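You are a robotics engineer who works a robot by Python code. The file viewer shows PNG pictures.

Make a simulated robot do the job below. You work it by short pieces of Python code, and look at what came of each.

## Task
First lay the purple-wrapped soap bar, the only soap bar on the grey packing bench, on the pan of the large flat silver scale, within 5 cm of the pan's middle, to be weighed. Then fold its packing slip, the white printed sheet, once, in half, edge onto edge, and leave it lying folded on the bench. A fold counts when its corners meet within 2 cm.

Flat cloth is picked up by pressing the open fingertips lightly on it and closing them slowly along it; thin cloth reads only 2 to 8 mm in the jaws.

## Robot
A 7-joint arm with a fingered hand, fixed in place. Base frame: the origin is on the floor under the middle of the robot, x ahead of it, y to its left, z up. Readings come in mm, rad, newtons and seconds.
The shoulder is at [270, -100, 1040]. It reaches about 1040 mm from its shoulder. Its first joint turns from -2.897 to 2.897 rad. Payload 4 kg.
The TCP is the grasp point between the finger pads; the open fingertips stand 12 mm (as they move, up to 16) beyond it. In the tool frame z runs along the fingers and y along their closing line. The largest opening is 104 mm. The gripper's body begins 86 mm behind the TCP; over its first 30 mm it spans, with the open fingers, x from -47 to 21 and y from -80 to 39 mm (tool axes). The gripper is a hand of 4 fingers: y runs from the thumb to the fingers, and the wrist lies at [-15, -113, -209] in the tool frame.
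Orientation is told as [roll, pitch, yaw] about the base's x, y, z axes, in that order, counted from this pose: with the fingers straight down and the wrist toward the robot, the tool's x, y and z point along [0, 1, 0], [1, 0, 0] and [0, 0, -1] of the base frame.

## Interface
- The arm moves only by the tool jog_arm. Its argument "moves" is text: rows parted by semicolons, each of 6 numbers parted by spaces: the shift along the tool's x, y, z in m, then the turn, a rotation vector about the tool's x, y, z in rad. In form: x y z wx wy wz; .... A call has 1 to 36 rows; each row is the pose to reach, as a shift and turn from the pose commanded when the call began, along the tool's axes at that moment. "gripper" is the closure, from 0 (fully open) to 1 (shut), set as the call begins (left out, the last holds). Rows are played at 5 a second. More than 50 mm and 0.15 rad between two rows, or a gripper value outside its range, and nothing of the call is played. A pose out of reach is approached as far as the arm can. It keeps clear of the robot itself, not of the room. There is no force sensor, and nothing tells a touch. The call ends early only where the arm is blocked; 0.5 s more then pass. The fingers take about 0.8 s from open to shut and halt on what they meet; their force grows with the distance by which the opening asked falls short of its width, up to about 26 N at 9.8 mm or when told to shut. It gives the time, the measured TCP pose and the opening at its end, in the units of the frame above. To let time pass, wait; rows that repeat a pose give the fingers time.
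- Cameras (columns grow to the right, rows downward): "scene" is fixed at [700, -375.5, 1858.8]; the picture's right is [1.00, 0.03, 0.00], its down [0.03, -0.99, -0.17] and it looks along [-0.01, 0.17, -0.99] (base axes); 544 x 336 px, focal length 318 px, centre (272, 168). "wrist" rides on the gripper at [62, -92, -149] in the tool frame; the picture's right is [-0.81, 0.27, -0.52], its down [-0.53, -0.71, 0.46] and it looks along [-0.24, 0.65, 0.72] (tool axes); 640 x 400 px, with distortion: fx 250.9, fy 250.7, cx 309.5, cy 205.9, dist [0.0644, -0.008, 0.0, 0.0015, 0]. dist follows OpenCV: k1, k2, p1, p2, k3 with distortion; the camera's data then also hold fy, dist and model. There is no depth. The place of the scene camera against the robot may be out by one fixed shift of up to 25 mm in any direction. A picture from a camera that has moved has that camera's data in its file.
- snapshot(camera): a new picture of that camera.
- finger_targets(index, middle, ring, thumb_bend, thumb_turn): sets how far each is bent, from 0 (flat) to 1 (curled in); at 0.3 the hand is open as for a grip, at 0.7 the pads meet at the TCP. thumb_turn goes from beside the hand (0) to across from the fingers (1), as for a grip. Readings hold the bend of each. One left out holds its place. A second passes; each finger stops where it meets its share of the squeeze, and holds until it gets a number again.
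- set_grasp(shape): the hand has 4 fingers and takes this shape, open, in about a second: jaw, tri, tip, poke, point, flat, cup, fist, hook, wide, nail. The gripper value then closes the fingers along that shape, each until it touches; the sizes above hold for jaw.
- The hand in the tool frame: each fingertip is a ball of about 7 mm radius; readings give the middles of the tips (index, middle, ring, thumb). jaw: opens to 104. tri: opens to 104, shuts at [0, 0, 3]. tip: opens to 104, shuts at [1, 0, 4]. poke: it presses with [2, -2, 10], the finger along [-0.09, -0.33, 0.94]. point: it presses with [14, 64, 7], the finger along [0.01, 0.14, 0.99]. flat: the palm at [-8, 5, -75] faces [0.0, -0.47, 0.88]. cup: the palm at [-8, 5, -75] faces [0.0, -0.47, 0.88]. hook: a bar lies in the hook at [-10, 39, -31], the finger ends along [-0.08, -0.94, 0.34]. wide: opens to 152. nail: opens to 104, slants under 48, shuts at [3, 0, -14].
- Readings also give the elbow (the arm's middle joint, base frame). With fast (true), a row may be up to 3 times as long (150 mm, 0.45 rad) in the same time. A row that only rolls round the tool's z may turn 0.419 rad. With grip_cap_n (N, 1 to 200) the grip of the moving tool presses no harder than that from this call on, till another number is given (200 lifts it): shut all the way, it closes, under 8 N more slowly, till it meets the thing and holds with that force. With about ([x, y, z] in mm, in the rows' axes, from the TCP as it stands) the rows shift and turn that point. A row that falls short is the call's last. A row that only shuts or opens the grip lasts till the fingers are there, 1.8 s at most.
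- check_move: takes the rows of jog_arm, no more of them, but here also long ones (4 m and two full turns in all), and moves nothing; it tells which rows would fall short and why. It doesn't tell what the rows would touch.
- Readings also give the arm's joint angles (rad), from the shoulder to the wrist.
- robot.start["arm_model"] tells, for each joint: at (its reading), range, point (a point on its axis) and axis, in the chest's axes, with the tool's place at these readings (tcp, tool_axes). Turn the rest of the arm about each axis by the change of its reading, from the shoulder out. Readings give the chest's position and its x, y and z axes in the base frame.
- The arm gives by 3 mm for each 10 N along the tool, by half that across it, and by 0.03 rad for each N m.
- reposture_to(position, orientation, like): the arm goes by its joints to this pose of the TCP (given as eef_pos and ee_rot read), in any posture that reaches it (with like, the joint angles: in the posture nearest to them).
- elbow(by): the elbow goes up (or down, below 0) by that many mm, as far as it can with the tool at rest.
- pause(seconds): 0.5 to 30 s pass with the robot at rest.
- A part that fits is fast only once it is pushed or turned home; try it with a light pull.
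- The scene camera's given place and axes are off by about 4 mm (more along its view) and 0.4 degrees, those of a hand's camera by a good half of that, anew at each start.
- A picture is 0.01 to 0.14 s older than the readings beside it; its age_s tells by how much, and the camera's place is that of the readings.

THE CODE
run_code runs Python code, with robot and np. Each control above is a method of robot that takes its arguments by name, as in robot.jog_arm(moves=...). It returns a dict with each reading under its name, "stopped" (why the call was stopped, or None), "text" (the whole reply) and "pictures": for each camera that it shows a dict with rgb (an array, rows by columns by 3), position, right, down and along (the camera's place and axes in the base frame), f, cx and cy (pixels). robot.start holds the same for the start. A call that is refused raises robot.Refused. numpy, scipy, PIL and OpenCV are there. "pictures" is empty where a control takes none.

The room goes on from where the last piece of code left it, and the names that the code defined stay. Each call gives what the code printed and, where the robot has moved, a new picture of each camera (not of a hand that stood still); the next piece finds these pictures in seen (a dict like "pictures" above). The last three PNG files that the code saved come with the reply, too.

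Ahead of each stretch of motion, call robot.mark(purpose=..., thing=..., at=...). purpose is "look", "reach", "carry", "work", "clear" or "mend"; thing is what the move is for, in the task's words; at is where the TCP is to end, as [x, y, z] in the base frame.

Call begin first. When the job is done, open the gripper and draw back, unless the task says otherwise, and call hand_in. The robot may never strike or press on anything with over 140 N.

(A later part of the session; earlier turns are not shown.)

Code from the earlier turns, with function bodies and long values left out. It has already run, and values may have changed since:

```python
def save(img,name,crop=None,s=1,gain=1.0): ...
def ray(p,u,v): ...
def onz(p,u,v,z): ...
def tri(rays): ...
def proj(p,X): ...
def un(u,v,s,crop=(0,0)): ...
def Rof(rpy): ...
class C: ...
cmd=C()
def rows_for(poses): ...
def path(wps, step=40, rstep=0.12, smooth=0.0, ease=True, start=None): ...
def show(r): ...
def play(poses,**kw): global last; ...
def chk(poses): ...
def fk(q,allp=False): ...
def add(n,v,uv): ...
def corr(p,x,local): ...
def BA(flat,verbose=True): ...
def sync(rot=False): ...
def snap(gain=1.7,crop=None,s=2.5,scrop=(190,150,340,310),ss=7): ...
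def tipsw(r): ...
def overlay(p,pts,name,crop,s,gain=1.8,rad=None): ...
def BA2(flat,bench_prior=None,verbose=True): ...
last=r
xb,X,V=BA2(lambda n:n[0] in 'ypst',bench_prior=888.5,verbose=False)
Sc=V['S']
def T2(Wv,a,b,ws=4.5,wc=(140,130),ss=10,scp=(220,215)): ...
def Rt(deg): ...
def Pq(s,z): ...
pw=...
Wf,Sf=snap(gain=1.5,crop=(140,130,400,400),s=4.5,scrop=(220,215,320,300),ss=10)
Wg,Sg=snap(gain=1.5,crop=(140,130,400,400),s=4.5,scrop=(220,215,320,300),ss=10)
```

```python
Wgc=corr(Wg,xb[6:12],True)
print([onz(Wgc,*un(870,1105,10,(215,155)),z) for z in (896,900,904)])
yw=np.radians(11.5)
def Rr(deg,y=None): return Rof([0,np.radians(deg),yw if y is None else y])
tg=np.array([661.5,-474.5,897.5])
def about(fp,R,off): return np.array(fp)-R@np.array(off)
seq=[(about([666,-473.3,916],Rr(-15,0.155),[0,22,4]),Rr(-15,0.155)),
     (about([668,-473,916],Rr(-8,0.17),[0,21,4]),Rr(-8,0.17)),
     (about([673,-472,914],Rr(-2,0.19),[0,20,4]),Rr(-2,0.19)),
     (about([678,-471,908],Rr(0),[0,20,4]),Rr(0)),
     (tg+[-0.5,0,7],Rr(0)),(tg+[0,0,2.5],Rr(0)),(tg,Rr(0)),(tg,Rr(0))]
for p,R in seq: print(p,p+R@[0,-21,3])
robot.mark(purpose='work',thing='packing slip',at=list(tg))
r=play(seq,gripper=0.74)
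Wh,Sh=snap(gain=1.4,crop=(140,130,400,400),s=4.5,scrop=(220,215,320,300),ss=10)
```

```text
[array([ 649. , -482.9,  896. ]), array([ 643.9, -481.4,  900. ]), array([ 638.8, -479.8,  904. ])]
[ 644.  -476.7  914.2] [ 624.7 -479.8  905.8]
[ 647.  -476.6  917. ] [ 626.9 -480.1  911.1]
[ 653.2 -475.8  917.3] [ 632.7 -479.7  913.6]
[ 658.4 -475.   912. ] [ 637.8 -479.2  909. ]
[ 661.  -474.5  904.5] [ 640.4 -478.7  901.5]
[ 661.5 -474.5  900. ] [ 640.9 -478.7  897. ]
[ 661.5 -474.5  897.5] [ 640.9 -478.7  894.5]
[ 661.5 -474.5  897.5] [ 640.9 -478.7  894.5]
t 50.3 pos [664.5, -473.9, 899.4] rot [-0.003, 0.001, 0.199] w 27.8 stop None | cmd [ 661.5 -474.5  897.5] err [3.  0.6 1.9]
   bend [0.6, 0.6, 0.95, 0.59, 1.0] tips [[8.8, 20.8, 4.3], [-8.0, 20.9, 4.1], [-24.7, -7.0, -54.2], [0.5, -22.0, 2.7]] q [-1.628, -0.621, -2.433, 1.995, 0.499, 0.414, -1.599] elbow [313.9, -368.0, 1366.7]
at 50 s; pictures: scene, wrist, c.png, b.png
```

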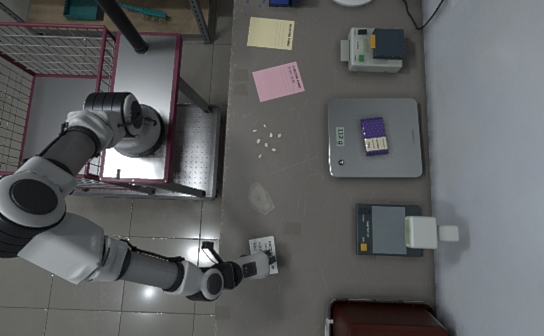

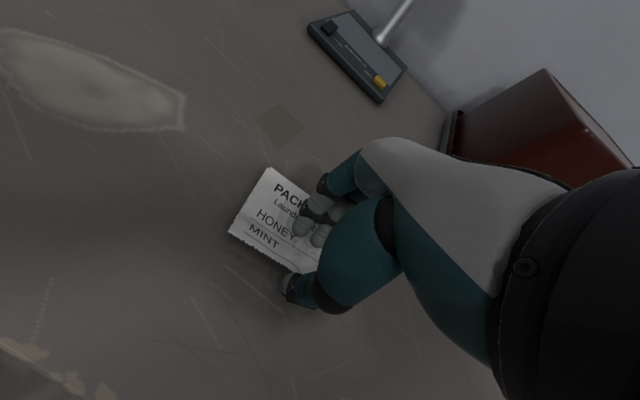

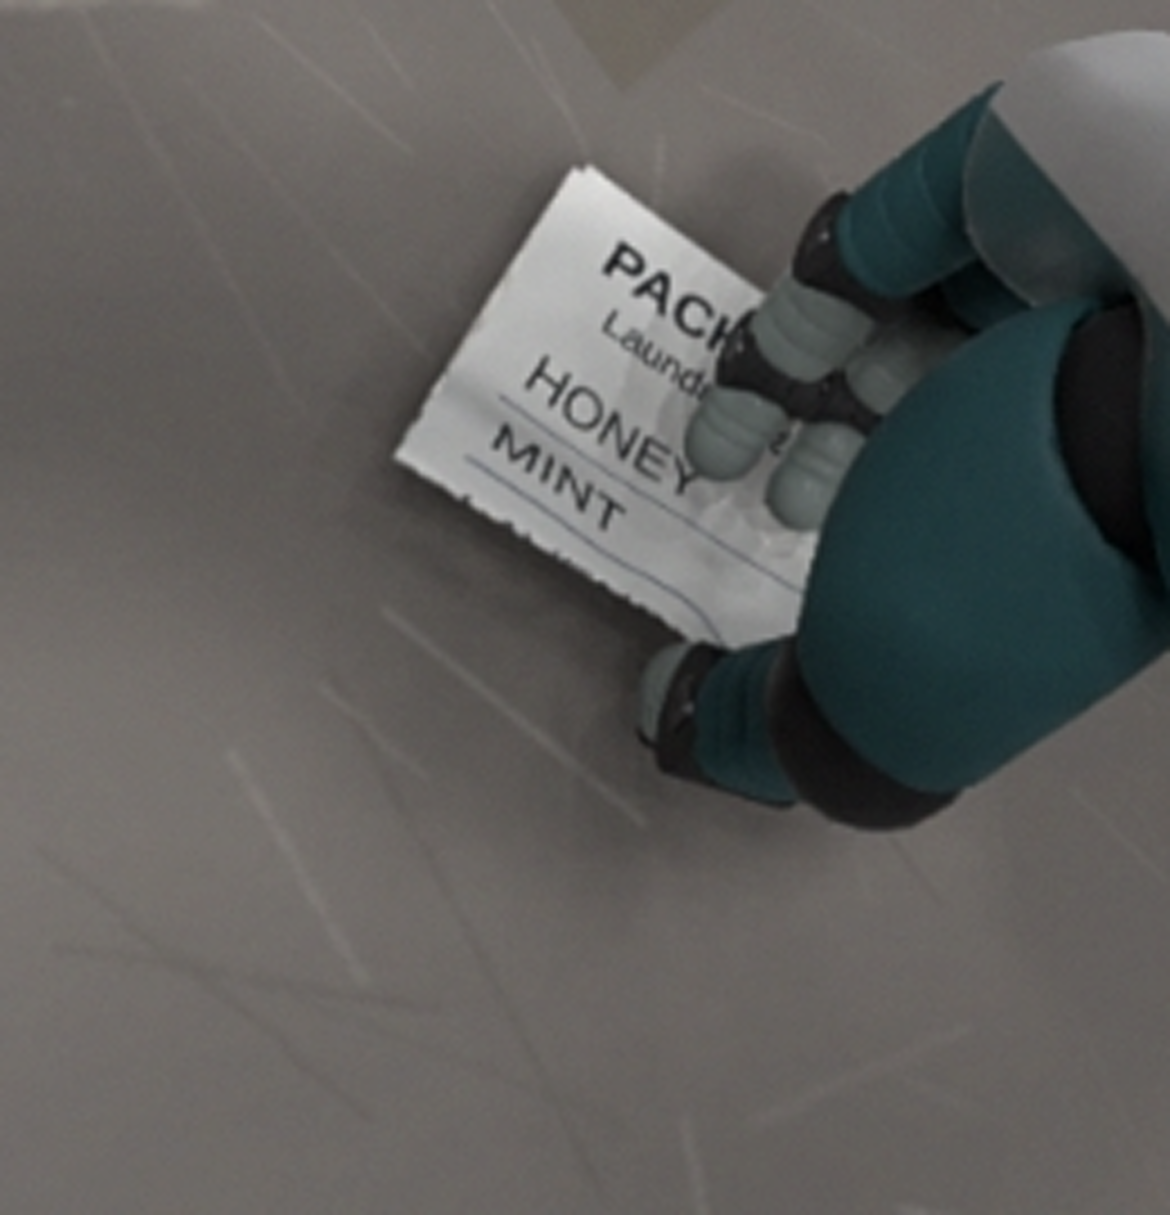

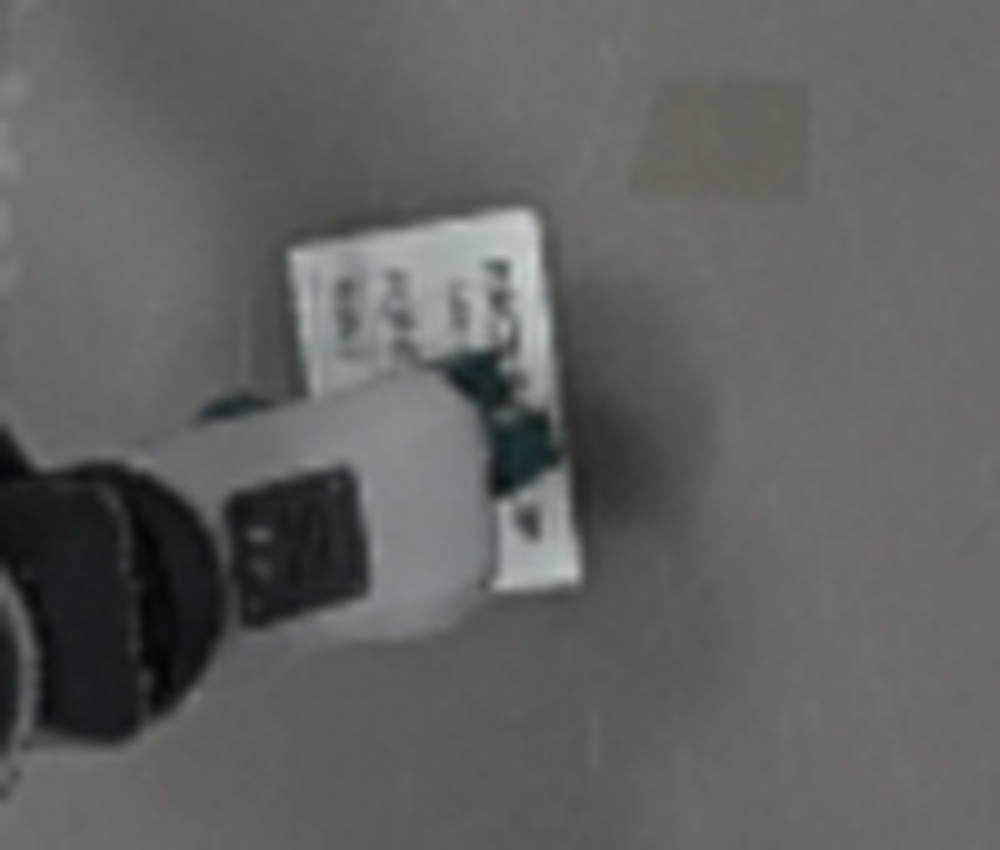

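```python
for n,a,b in [('B',(590,165),(533,208)),('apexL',(394,458),(289,250))]: print(n,T2(Wh,a,b))
up=tg+[1,0,40]
robot.mark(purpose='clear',thing='packing slip',at=list(up))
r=play([(tg+[0,0,z],Rr(0)) for z in (4,11,22,33)]+[(up,Rr(0))])
Wi,Si=snap(gain=1.4,crop=(140,130,400,400),s=4.5,scrop=(220,215,320,300),ss=10)
```

```text
B (array([ 709.1, -411.4,  895. ]), np.float64(0.1), array([52.5, 56.1,  4.2]))
apexL (array([ 637.4, -424.7,  900.2]), np.float64(1.2), array([ 53.6, -16.9,  -0.9]))
t 51.8 pos [662.9, -473.6, 937.3] rot [-0.001, 0.005, 0.197] w 28.2 stop None | cmd [ 662.5 -474.5  937.5] err [ 0.4  0.9 -0.2]
   bend [0.59, 0.59, 0.95, 0.59, 1.0] tips [[8.8, 20.8, 4.3], [-9.0, 21.4, 4.2], [-24.7, -7.0, -54.2], [0.0, -20.9, 3.0]] q [-1.546, -0.586, -2.32, 1.97, 0.342, 0.468, -1.417] elbow [291.3, -358.2, 1379.7]
at 52 s; pictures: scene, wrist, c.png, b.png
```

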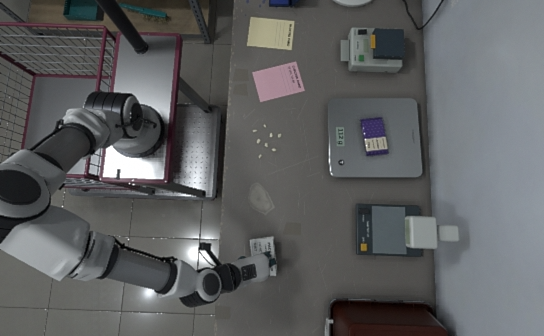

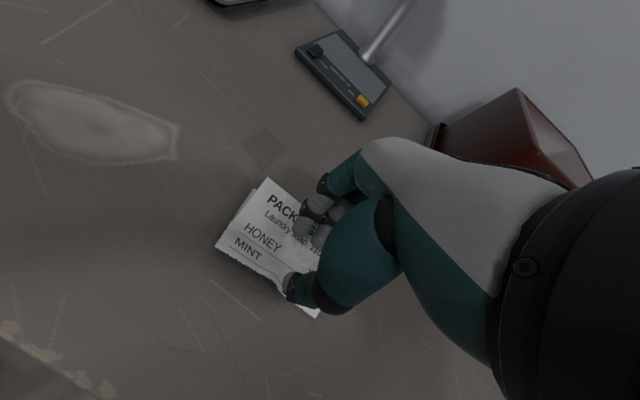

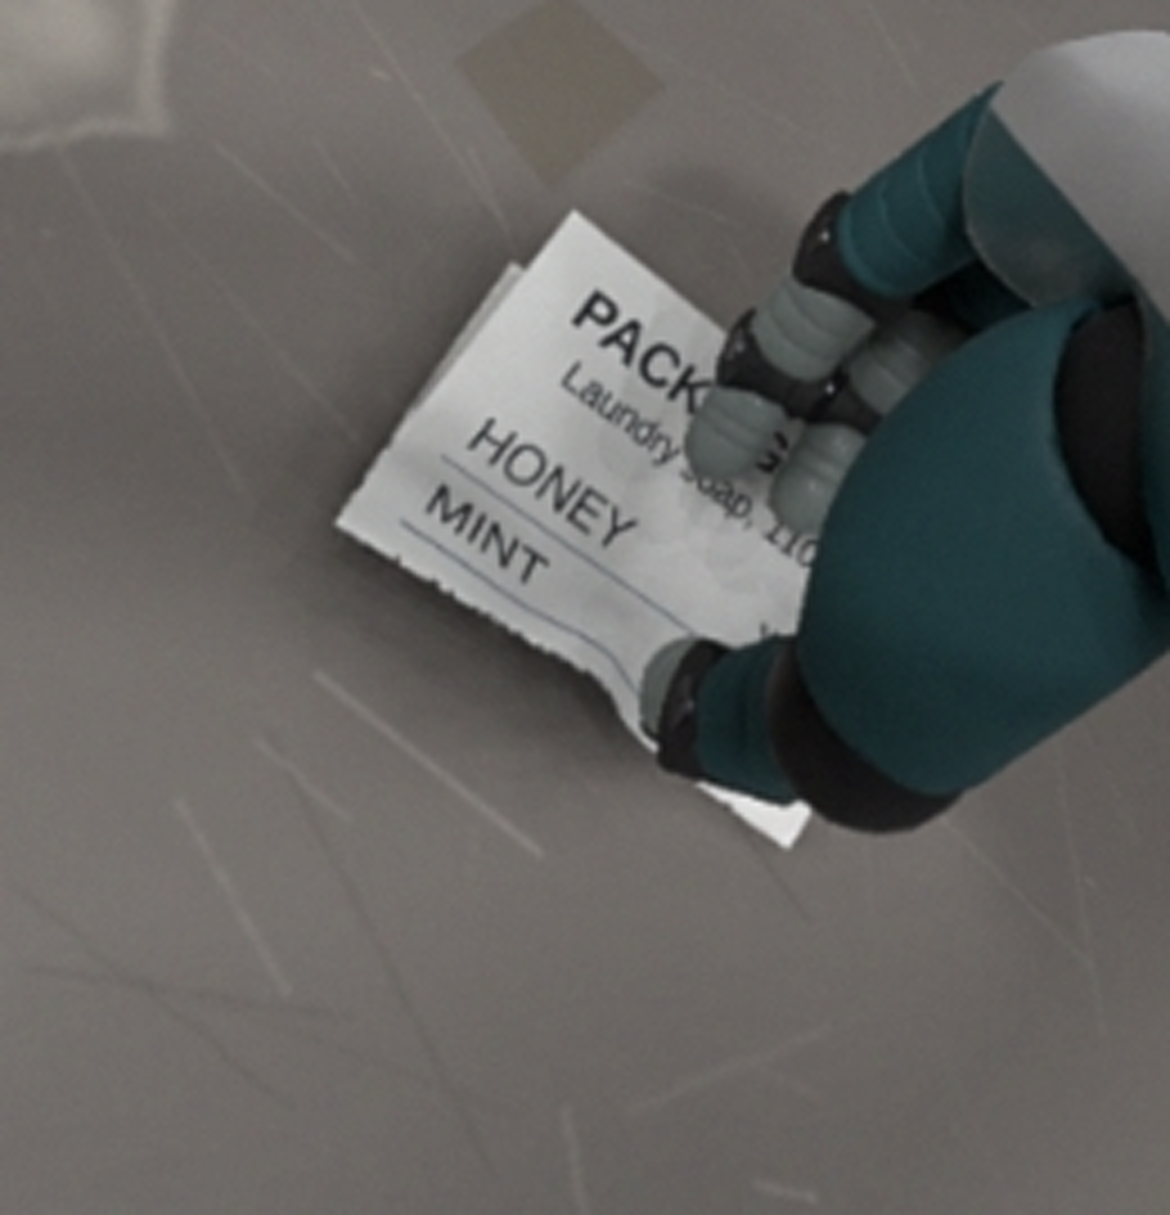

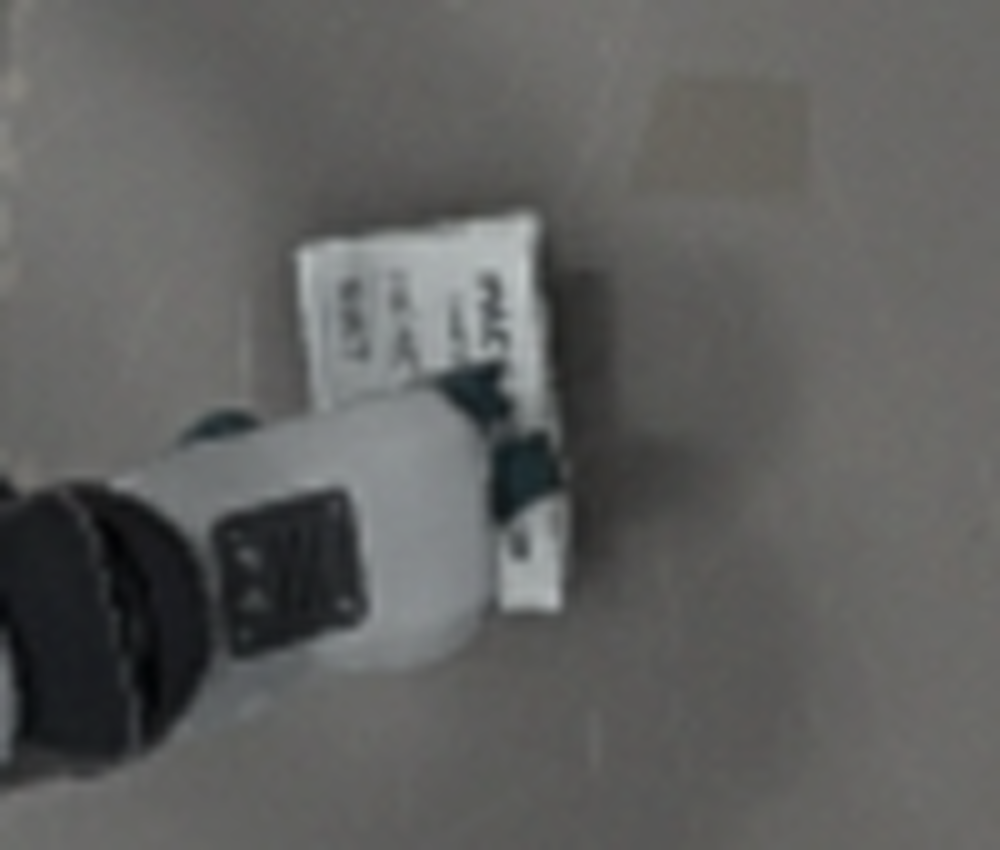

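```python
for n,a,b in [('B',(574,208),(523,217)),('A',(513,262),(540,212)),('apexL',(334,521),(297,247))]: print(n,T2(Wi,a,b))
Wic=corr(Wi,xb[6:12],True)
for n,a in [('apexC',(600,682)),('apexR',(789,850)),('valleyL',(388,447))]: print(n,[onz(Wic,*un(*a,4.5,(140,130)),z) for z in (890,895,900,905)])
print('C',[onz(Sc,*un(562,610,10,(220,215)),z) for z in(900,920,940)])
print(tipsw(last))
save(Si['rgb'],'b.png',crop=(240,228,290,285),s=20,gain=1.2)
save(Wi['rgb'],'c.png',crop=(205,165,335,325),s=9,gain=1.4)
```

```text
B (array([ 706.3, -414. ,  924.4]), np.float64(1.1), array([50. , 54.3, 12.6]))
A (array([ 711.1, -411.8,  894.1]), np.float64(0.8), array([51.2, 59.5, 42.9]))
apexL (array([ 640. , -423.7,  905.4]), np.float64(1.0), array([ 53.5, -12.5,  31.9]))
apexC [array([ 654.4, -476.8,  890. ]), array([ 652.1, -475.7,  895. ]), array([ 649.8, -474.6,  900. ]), array([ 647.4, -473.5,  905. ])]
apexR [array([ 653. , -524.5,  890. ]), array([ 650.8, -522.2,  895. ]), array([ 648.5, -519.9,  900. ]), array([ 646.2, -517.6,  905. ])]
valleyL [array([ 663.2, -419.4,  890. ]), array([ 660.6, -419.7,  895. ]), array([ 658.1, -420.1,  900. ]), array([ 655.6, -420.5,  905. ])]
C [array([ 721.4, -524.8,  900. ]), array([ 721. , -521.7,  920. ]), array([ 720.6, -518.5,  940. ])]
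[[ 681.6 -460.9  932.9]
 [ 685.6 -478.2  933. ]
 [ 661.1 -499.1  991.6]
 [ 642.4 -477.7  934.4]]
at 52 s; pictures: b.png, c.png
```

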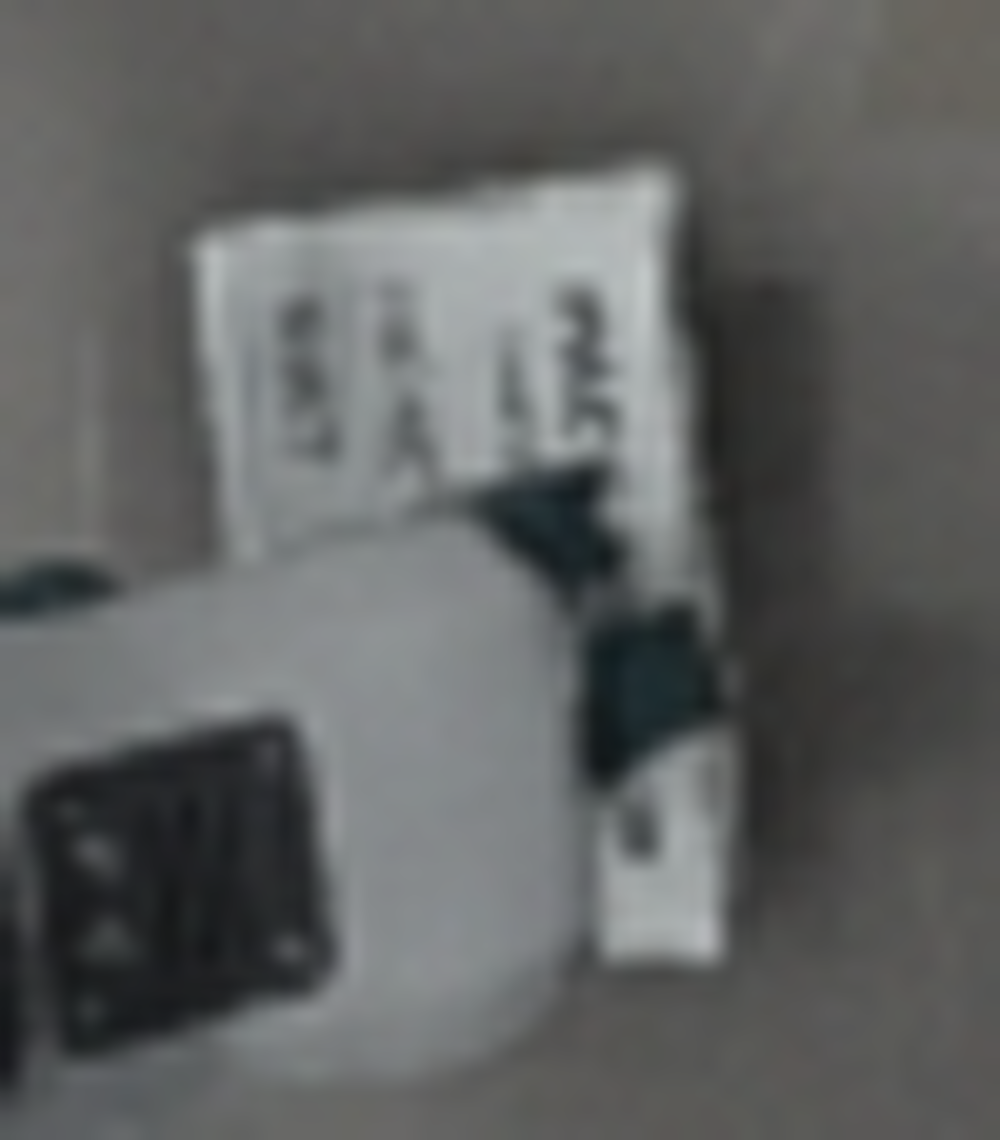

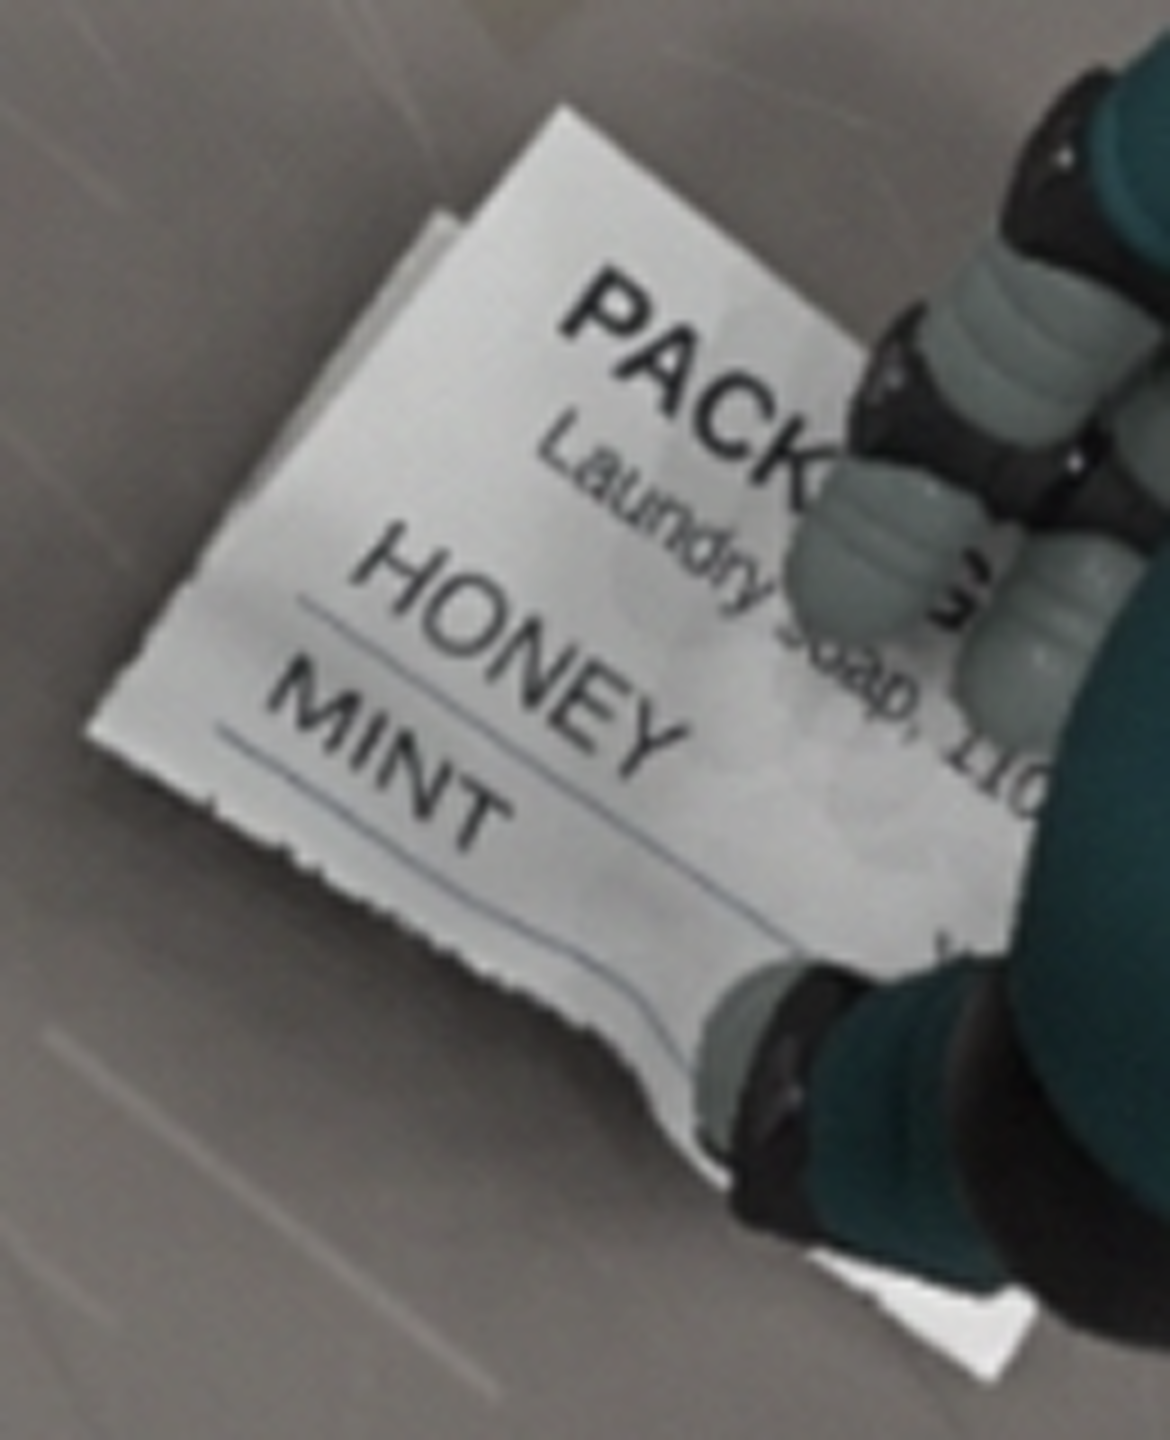

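```python
yw=np.radians(7.5)
ux=np.array([np.cos(yw),np.sin(yw),0]);uy=np.array([-ux[1],ux[0],0])
th=np.array([651.5,-472.5,0]);tg=th+ux*26+[0,0,896.5]
seq=[(cmd.p*0.5+0.5*(tg+[0,0,38]),Rr(0,np.radians(10))),(tg+[0,0,31],Rr(0,np.radians(8)))]+[(tg+[0,0,z],Rr(0)) for z in (22,14,8,3,0,0)]
robot.mark(purpose='work',thing='packing slip',at=list(tg))
r=play(seq,gripper=0.65)
Wj,Sj=snap(gain=1.4,crop=(140,130,400,400),s=4.5,scrop=(220,215,320,300),ss=10)
```

```text
t 53.8 pos [676.9, -470.0, 899.9] rot [-0.003, -0.001, 0.129] w 37.3 stop None | cmd [ 677.3 -469.1  896.5] err [-0.4 -0.9  3.4]
   bend [0.56, 0.56, 0.95, 0.56, 1.0] tips [[8.1, 24.9, 3.9], [-7.6, 24.8, 3.4], [-24.7, -7.0, -54.2], [-1.1, -27.5, 2.6]] q [-1.587, -0.66, -2.327, 2.004, 0.3, 0.316, -1.34] elbow [303.6, -379.9, 1356.9]
at 54 s; pictures: scene, wrist, c.png, b.png
```

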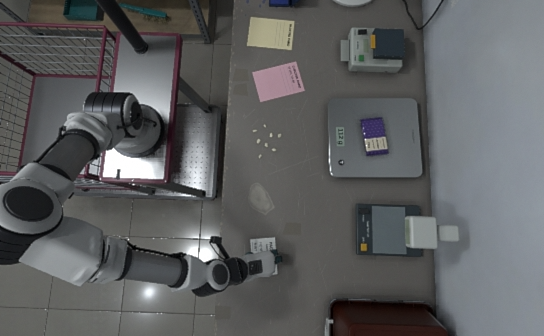

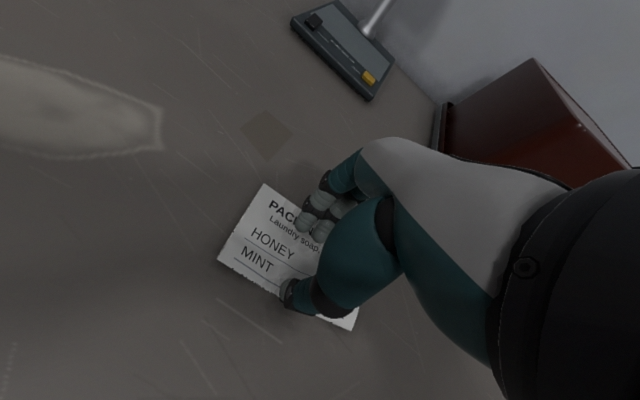

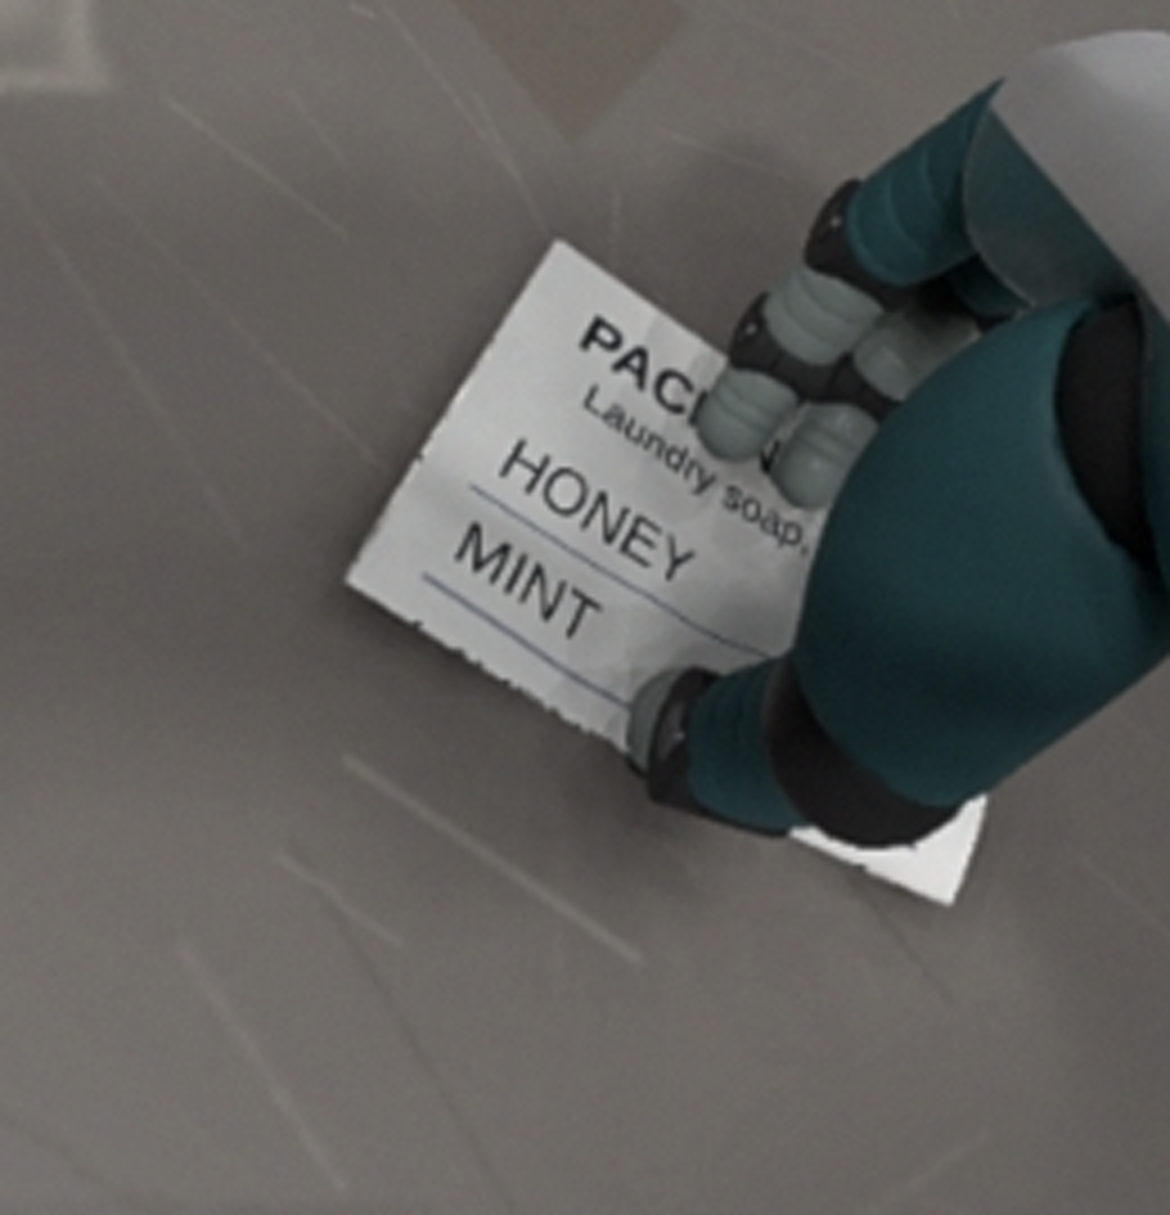

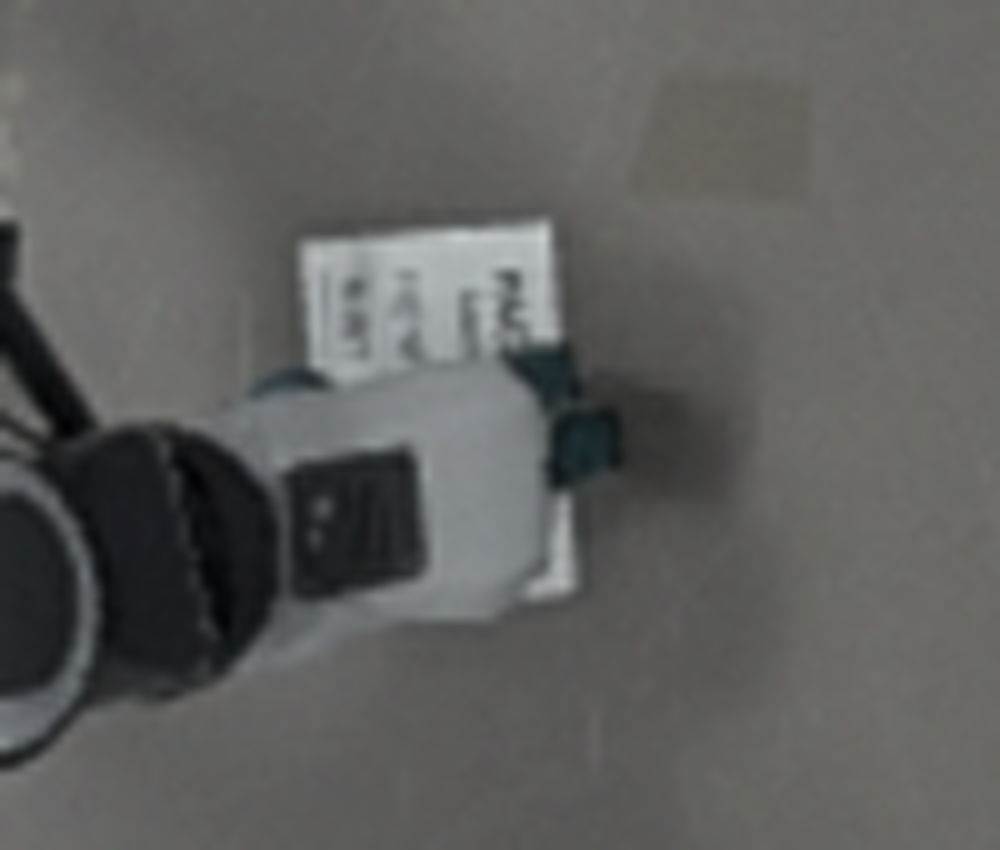

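```python
for n,a,b in [('B',(557,238),(550,217)),('apexL',(344,580),(299,241))]: print(n,T2(Wj,a,b))
up=tg+[0,0,42]-uy*35
robot.mark(purpose='clear',thing='packing slip',at=list(up))
r=play([(tg+[0,0,5],Rr(0)),(tg+[0,0,13],Rr(0)),(tg+[0,0,26]-uy*2,Rr(0)),(tg+[0,0,37]-uy*12,Rr(0)),(tg+[0,0,41]-uy*27,Rr(0)),(up,Rr(0))])
Wk,Sk=snap(gain=1.4,crop=(140,130,400,400),s=4.5,scrop=(220,215,320,300),ss=10)
```

```text
B (array([ 714.3, -414.1,  889.4]), np.float64(0.0), array([50.6, 44.3, 10.4]))
apexL (array([ 640.1, -423. ,  895.6]), np.float64(0.4), array([ 51.4, -30.5,   4.1]))
t 55.5 pos [683.2, -503.4, 938.8] rot [-0.003, -0.001, 0.131] w 37.1 stop None | cmd [ 681.8 -503.8  938.5] err [1.4 0.4 0.3]
   bend [0.56, 0.56, 0.95, 0.55, 1.0] tips [[9.2, 24.9, 4.1], [-9.1, 25.4, 4.4], [-24.7, -7.0, -54.2], [0.3, -27.0, 2.9]] q [-1.573, -0.641, -2.321, 1.885, 0.234, 0.454, -1.265] elbow [297.6, -375.5, 1366.5]
at 56 s; pictures: scene, wrist, c.png, b.png
```

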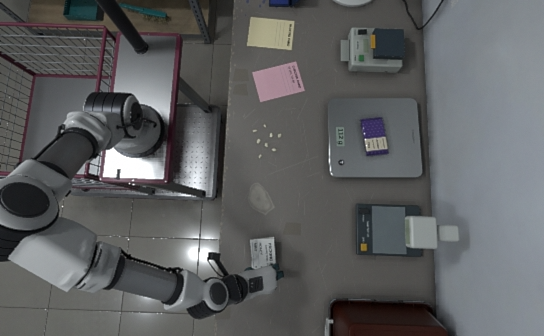

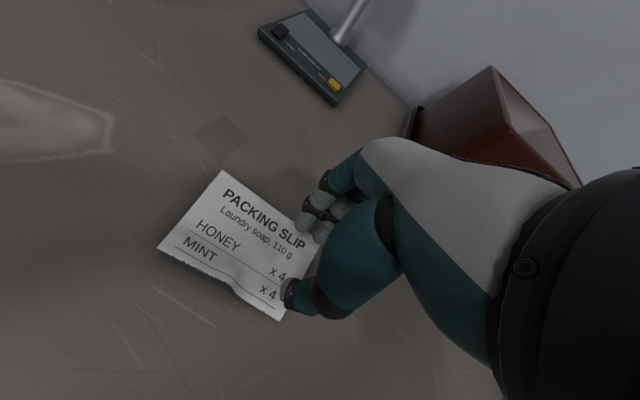

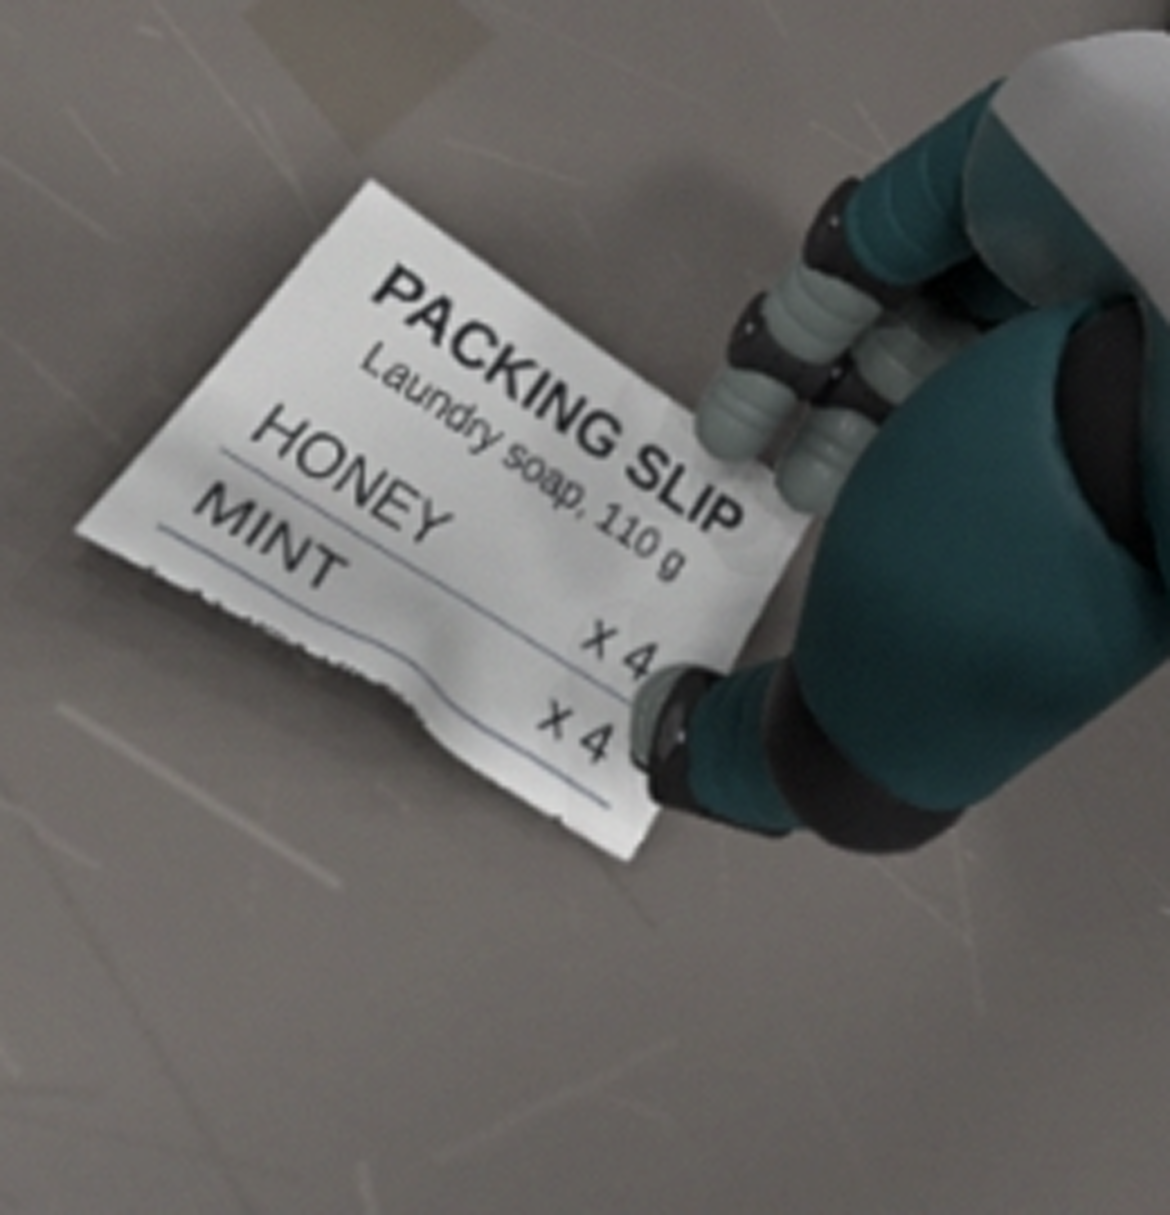

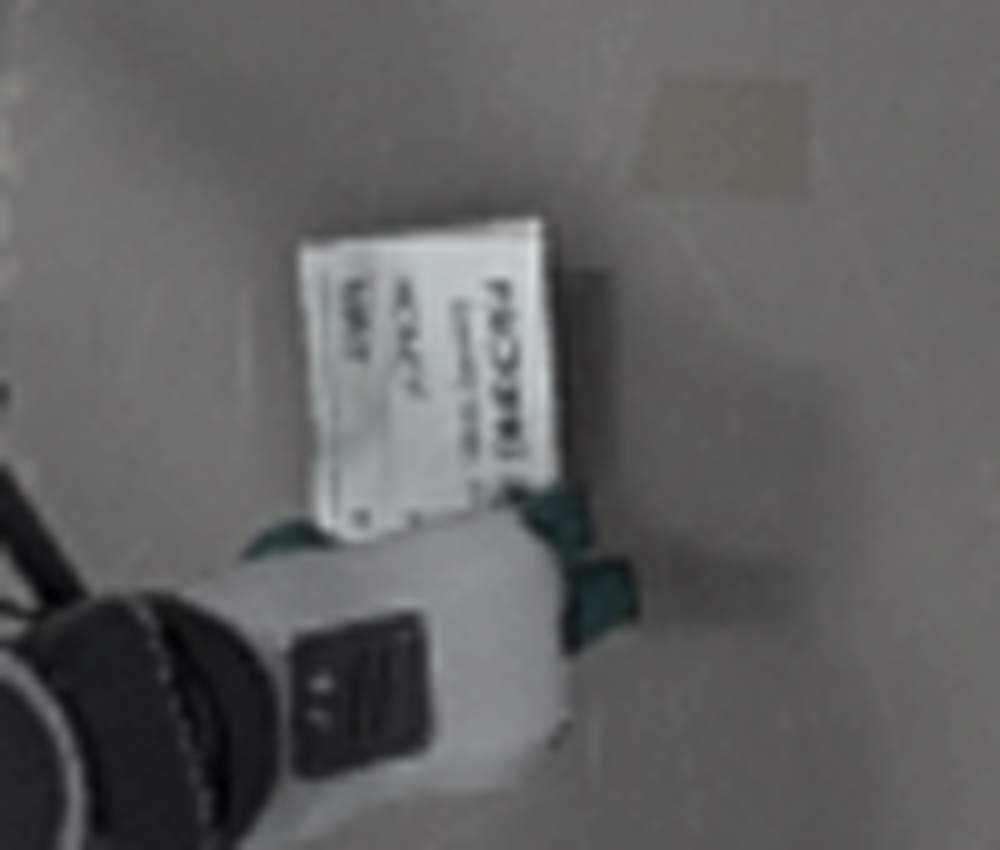

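```python
for n,a,b in [('B',(371,177),(536,220)),('B2',(371,177),(542,216)),('apexL',(73,529),(299,243)),('apexC',(400,697),(312,420)),('P',(375,300),(490,287)),('G',(600,440),(510,452)),('H',(252,438),(393,283))]: print(n,T2(Wk,a,b))
Wkc=corr(Wk,xb[6:12],True)
for n,a in [('apexR',(629,862)),('C',(822,505))]: print(n,[onz(Wkc,*un(*a,4.5,(140,130)),z) for z in (890,900,910,920)])
print((proj(Wkc,[[712,-413,z] for z in (889,894,900,910,920)])-[140,130]+.5)*4.5)
save(Sk['rgb'],'b.png',crop=(240,228,290,285),s=20,gain=1.2)
save(Wk['rgb'],'c.png',crop=(150,160,335,330),s=8,gain=1.4)
```

```text
B (array([ 710.4, -414.9,  920.6]), np.float64(1.2), array([84.2, 38.5, 18. ]))
B2 (array([ 712.2, -414.1,  918.1]), np.float64(1.5), array([84.8, 40.4, 20.5]))
apexL (array([ 640.7, -422.9,  907.9]), np.float64(0.5), array([ 85.5, -31.6,  30.6]))
apexC (array([ 646.9, -473.5,  906.1]), np.float64(0.0), array([ 34.5, -32.1,  32.6]))
P (array([ 696.7, -431.8,  913.2]), np.float64(1.9), array([69.3, 22.7, 25.4]))
G (array([ 704.8, -478.3,  907.9]), np.float64(1.9), array([22.1, 24.6, 30.8]))
H (array([ 668.1, -432.2,  904.6]), np.float64(1.9), array([72.7, -5.7, 34. ]))
apexR [array([ 651.7, -524.2,  890. ]), array([ 648.4, -520.6,  900. ]), array([ 645. , -517.1,  910. ]), array([ 641.7, -513.5,  920. ])]
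C [array([ 739.1, -529. ,  890. ]), array([ 731.3, -525.2,  900. ]), array([ 723.5, -521.4,  910. ]), array([ 715.7, -517.6,  920. ])]
[[318.2 254.9]
 [324.4 241.5]
 [332.1 225. ]
 [345.6 195.8]
 [360.1 164.4]]
at 56 s; pictures: b.png, c.png
```

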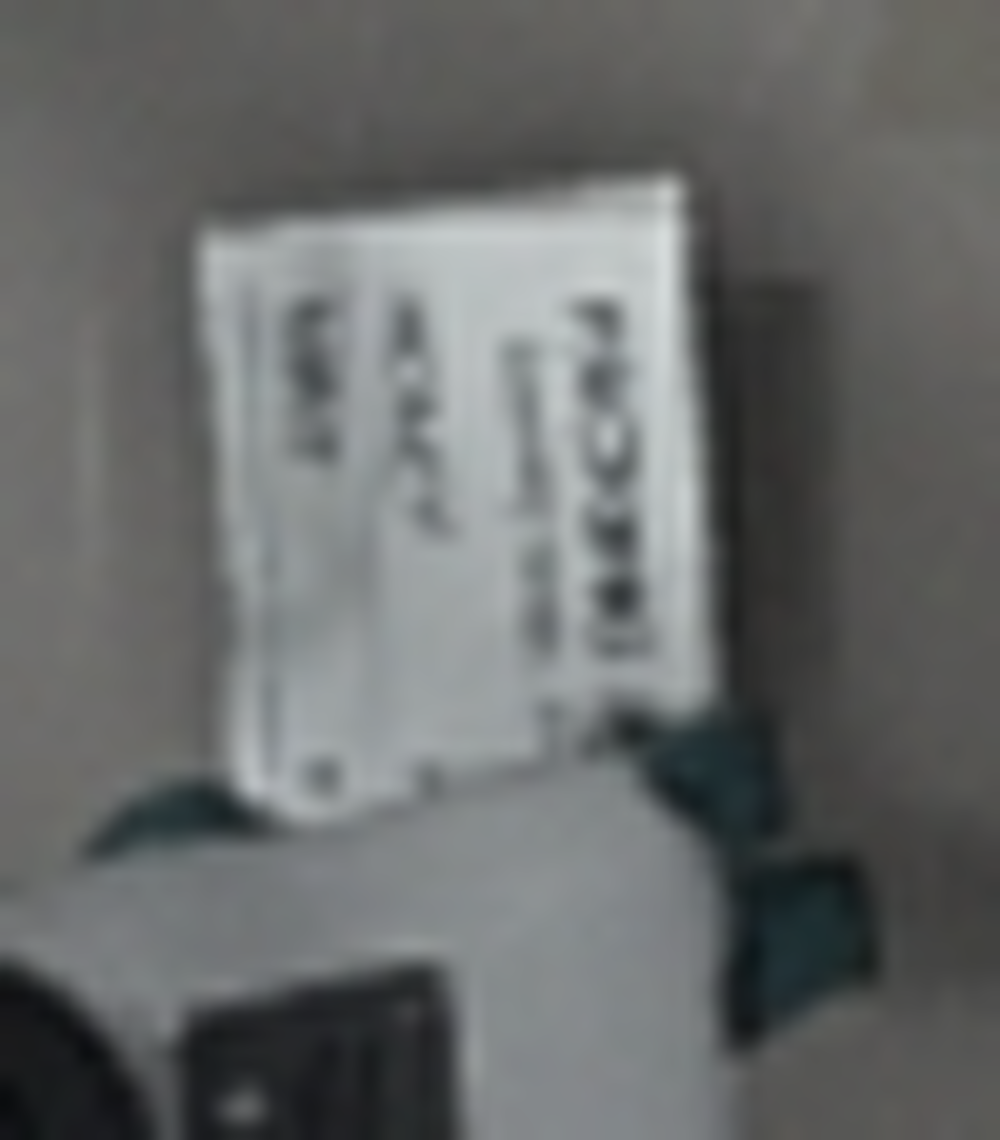

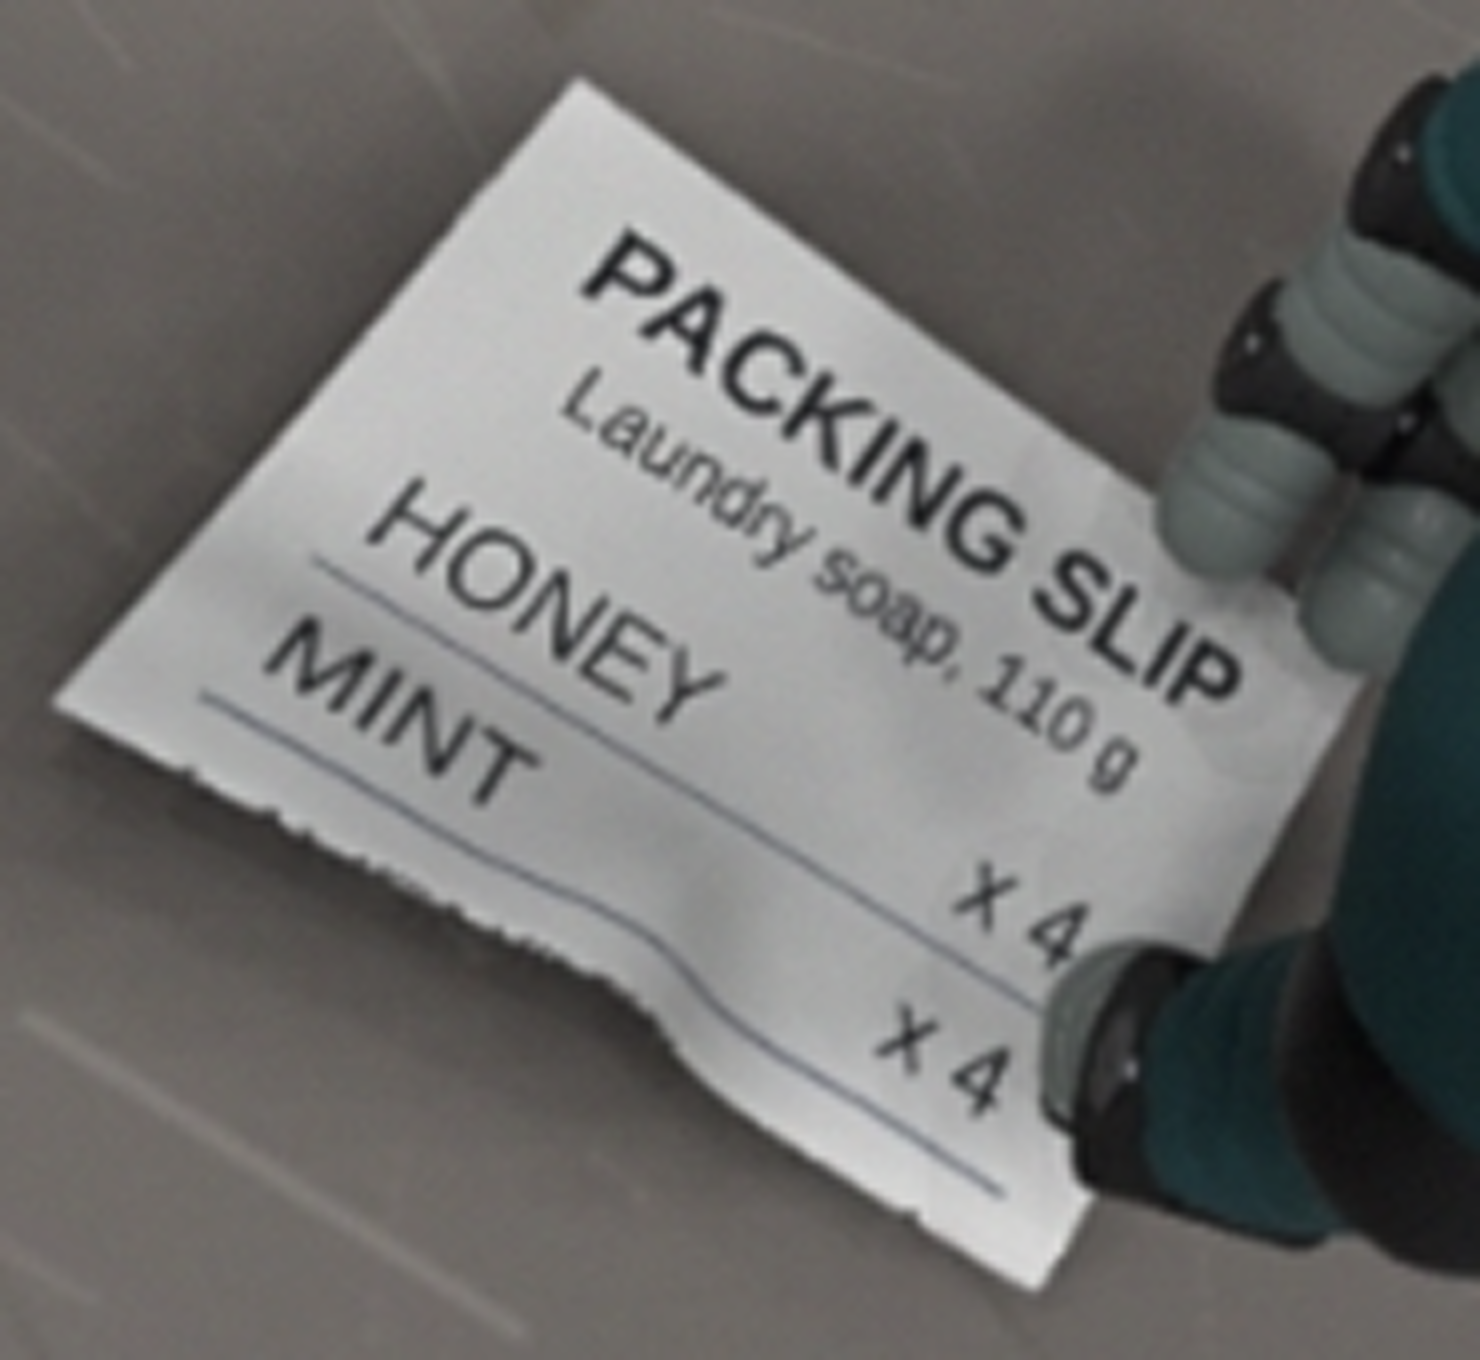

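```python
y9=np.radians(96.5)
R9=Rr(0,y9)
cp=np.array([656.0,-472.5,0])
pp=path([(np.array([668,-486,946.]),Rr(0,np.radians(55))),(cp+[0,0,934],R9)],step=25,rstep=0.125,smooth=1.0)
pp+=[(cp+[0,0,z],R9) for z in (923,913,905,899,895.8)]
print(len(pp));chk(pp)
robot.mark(purpose='work',thing='packing slip',at=list(cp+[0,0,896]))
r=play(pp,gripper=0.84,grip_cap_n=200)
Wl,Sl=snap(gain=1.4,crop=(140,130,400,400),s=4.5,scrop=(220,215,320,300),ss=10)
```

```text
19
every row is in reach
fingertips at the last pose, as now bent (base frame): [[645.0, -450.0, 891.0], [663.0, -448.0, 891.0], [682.0, -477.0, 951.0], [659.0, -499.0, 893.0]]
t 59.7 pos [655.2, -473.3, 899.6] rot [-0.002, 0.005, 1.684] w 16.0 stop None | cmd [ 656.  -472.5  895.8] err [-0.8 -0.8  3.8]
   bend [0.64, 0.64, 0.95, 0.64, 1.0] tips [[9.1, 14.4, 4.4], [-8.4, 14.8, 4.5], [-24.7, -7.0, -54.2], [0.0, -16.0, 2.9]] q [-1.703, -1.0, -2.15, 1.511, -0.297, 1.422, -2.124] elbow [352.5, -460.2, 1251.5]
at 60 s; pictures: scene, wrist, c.png, b.png
```

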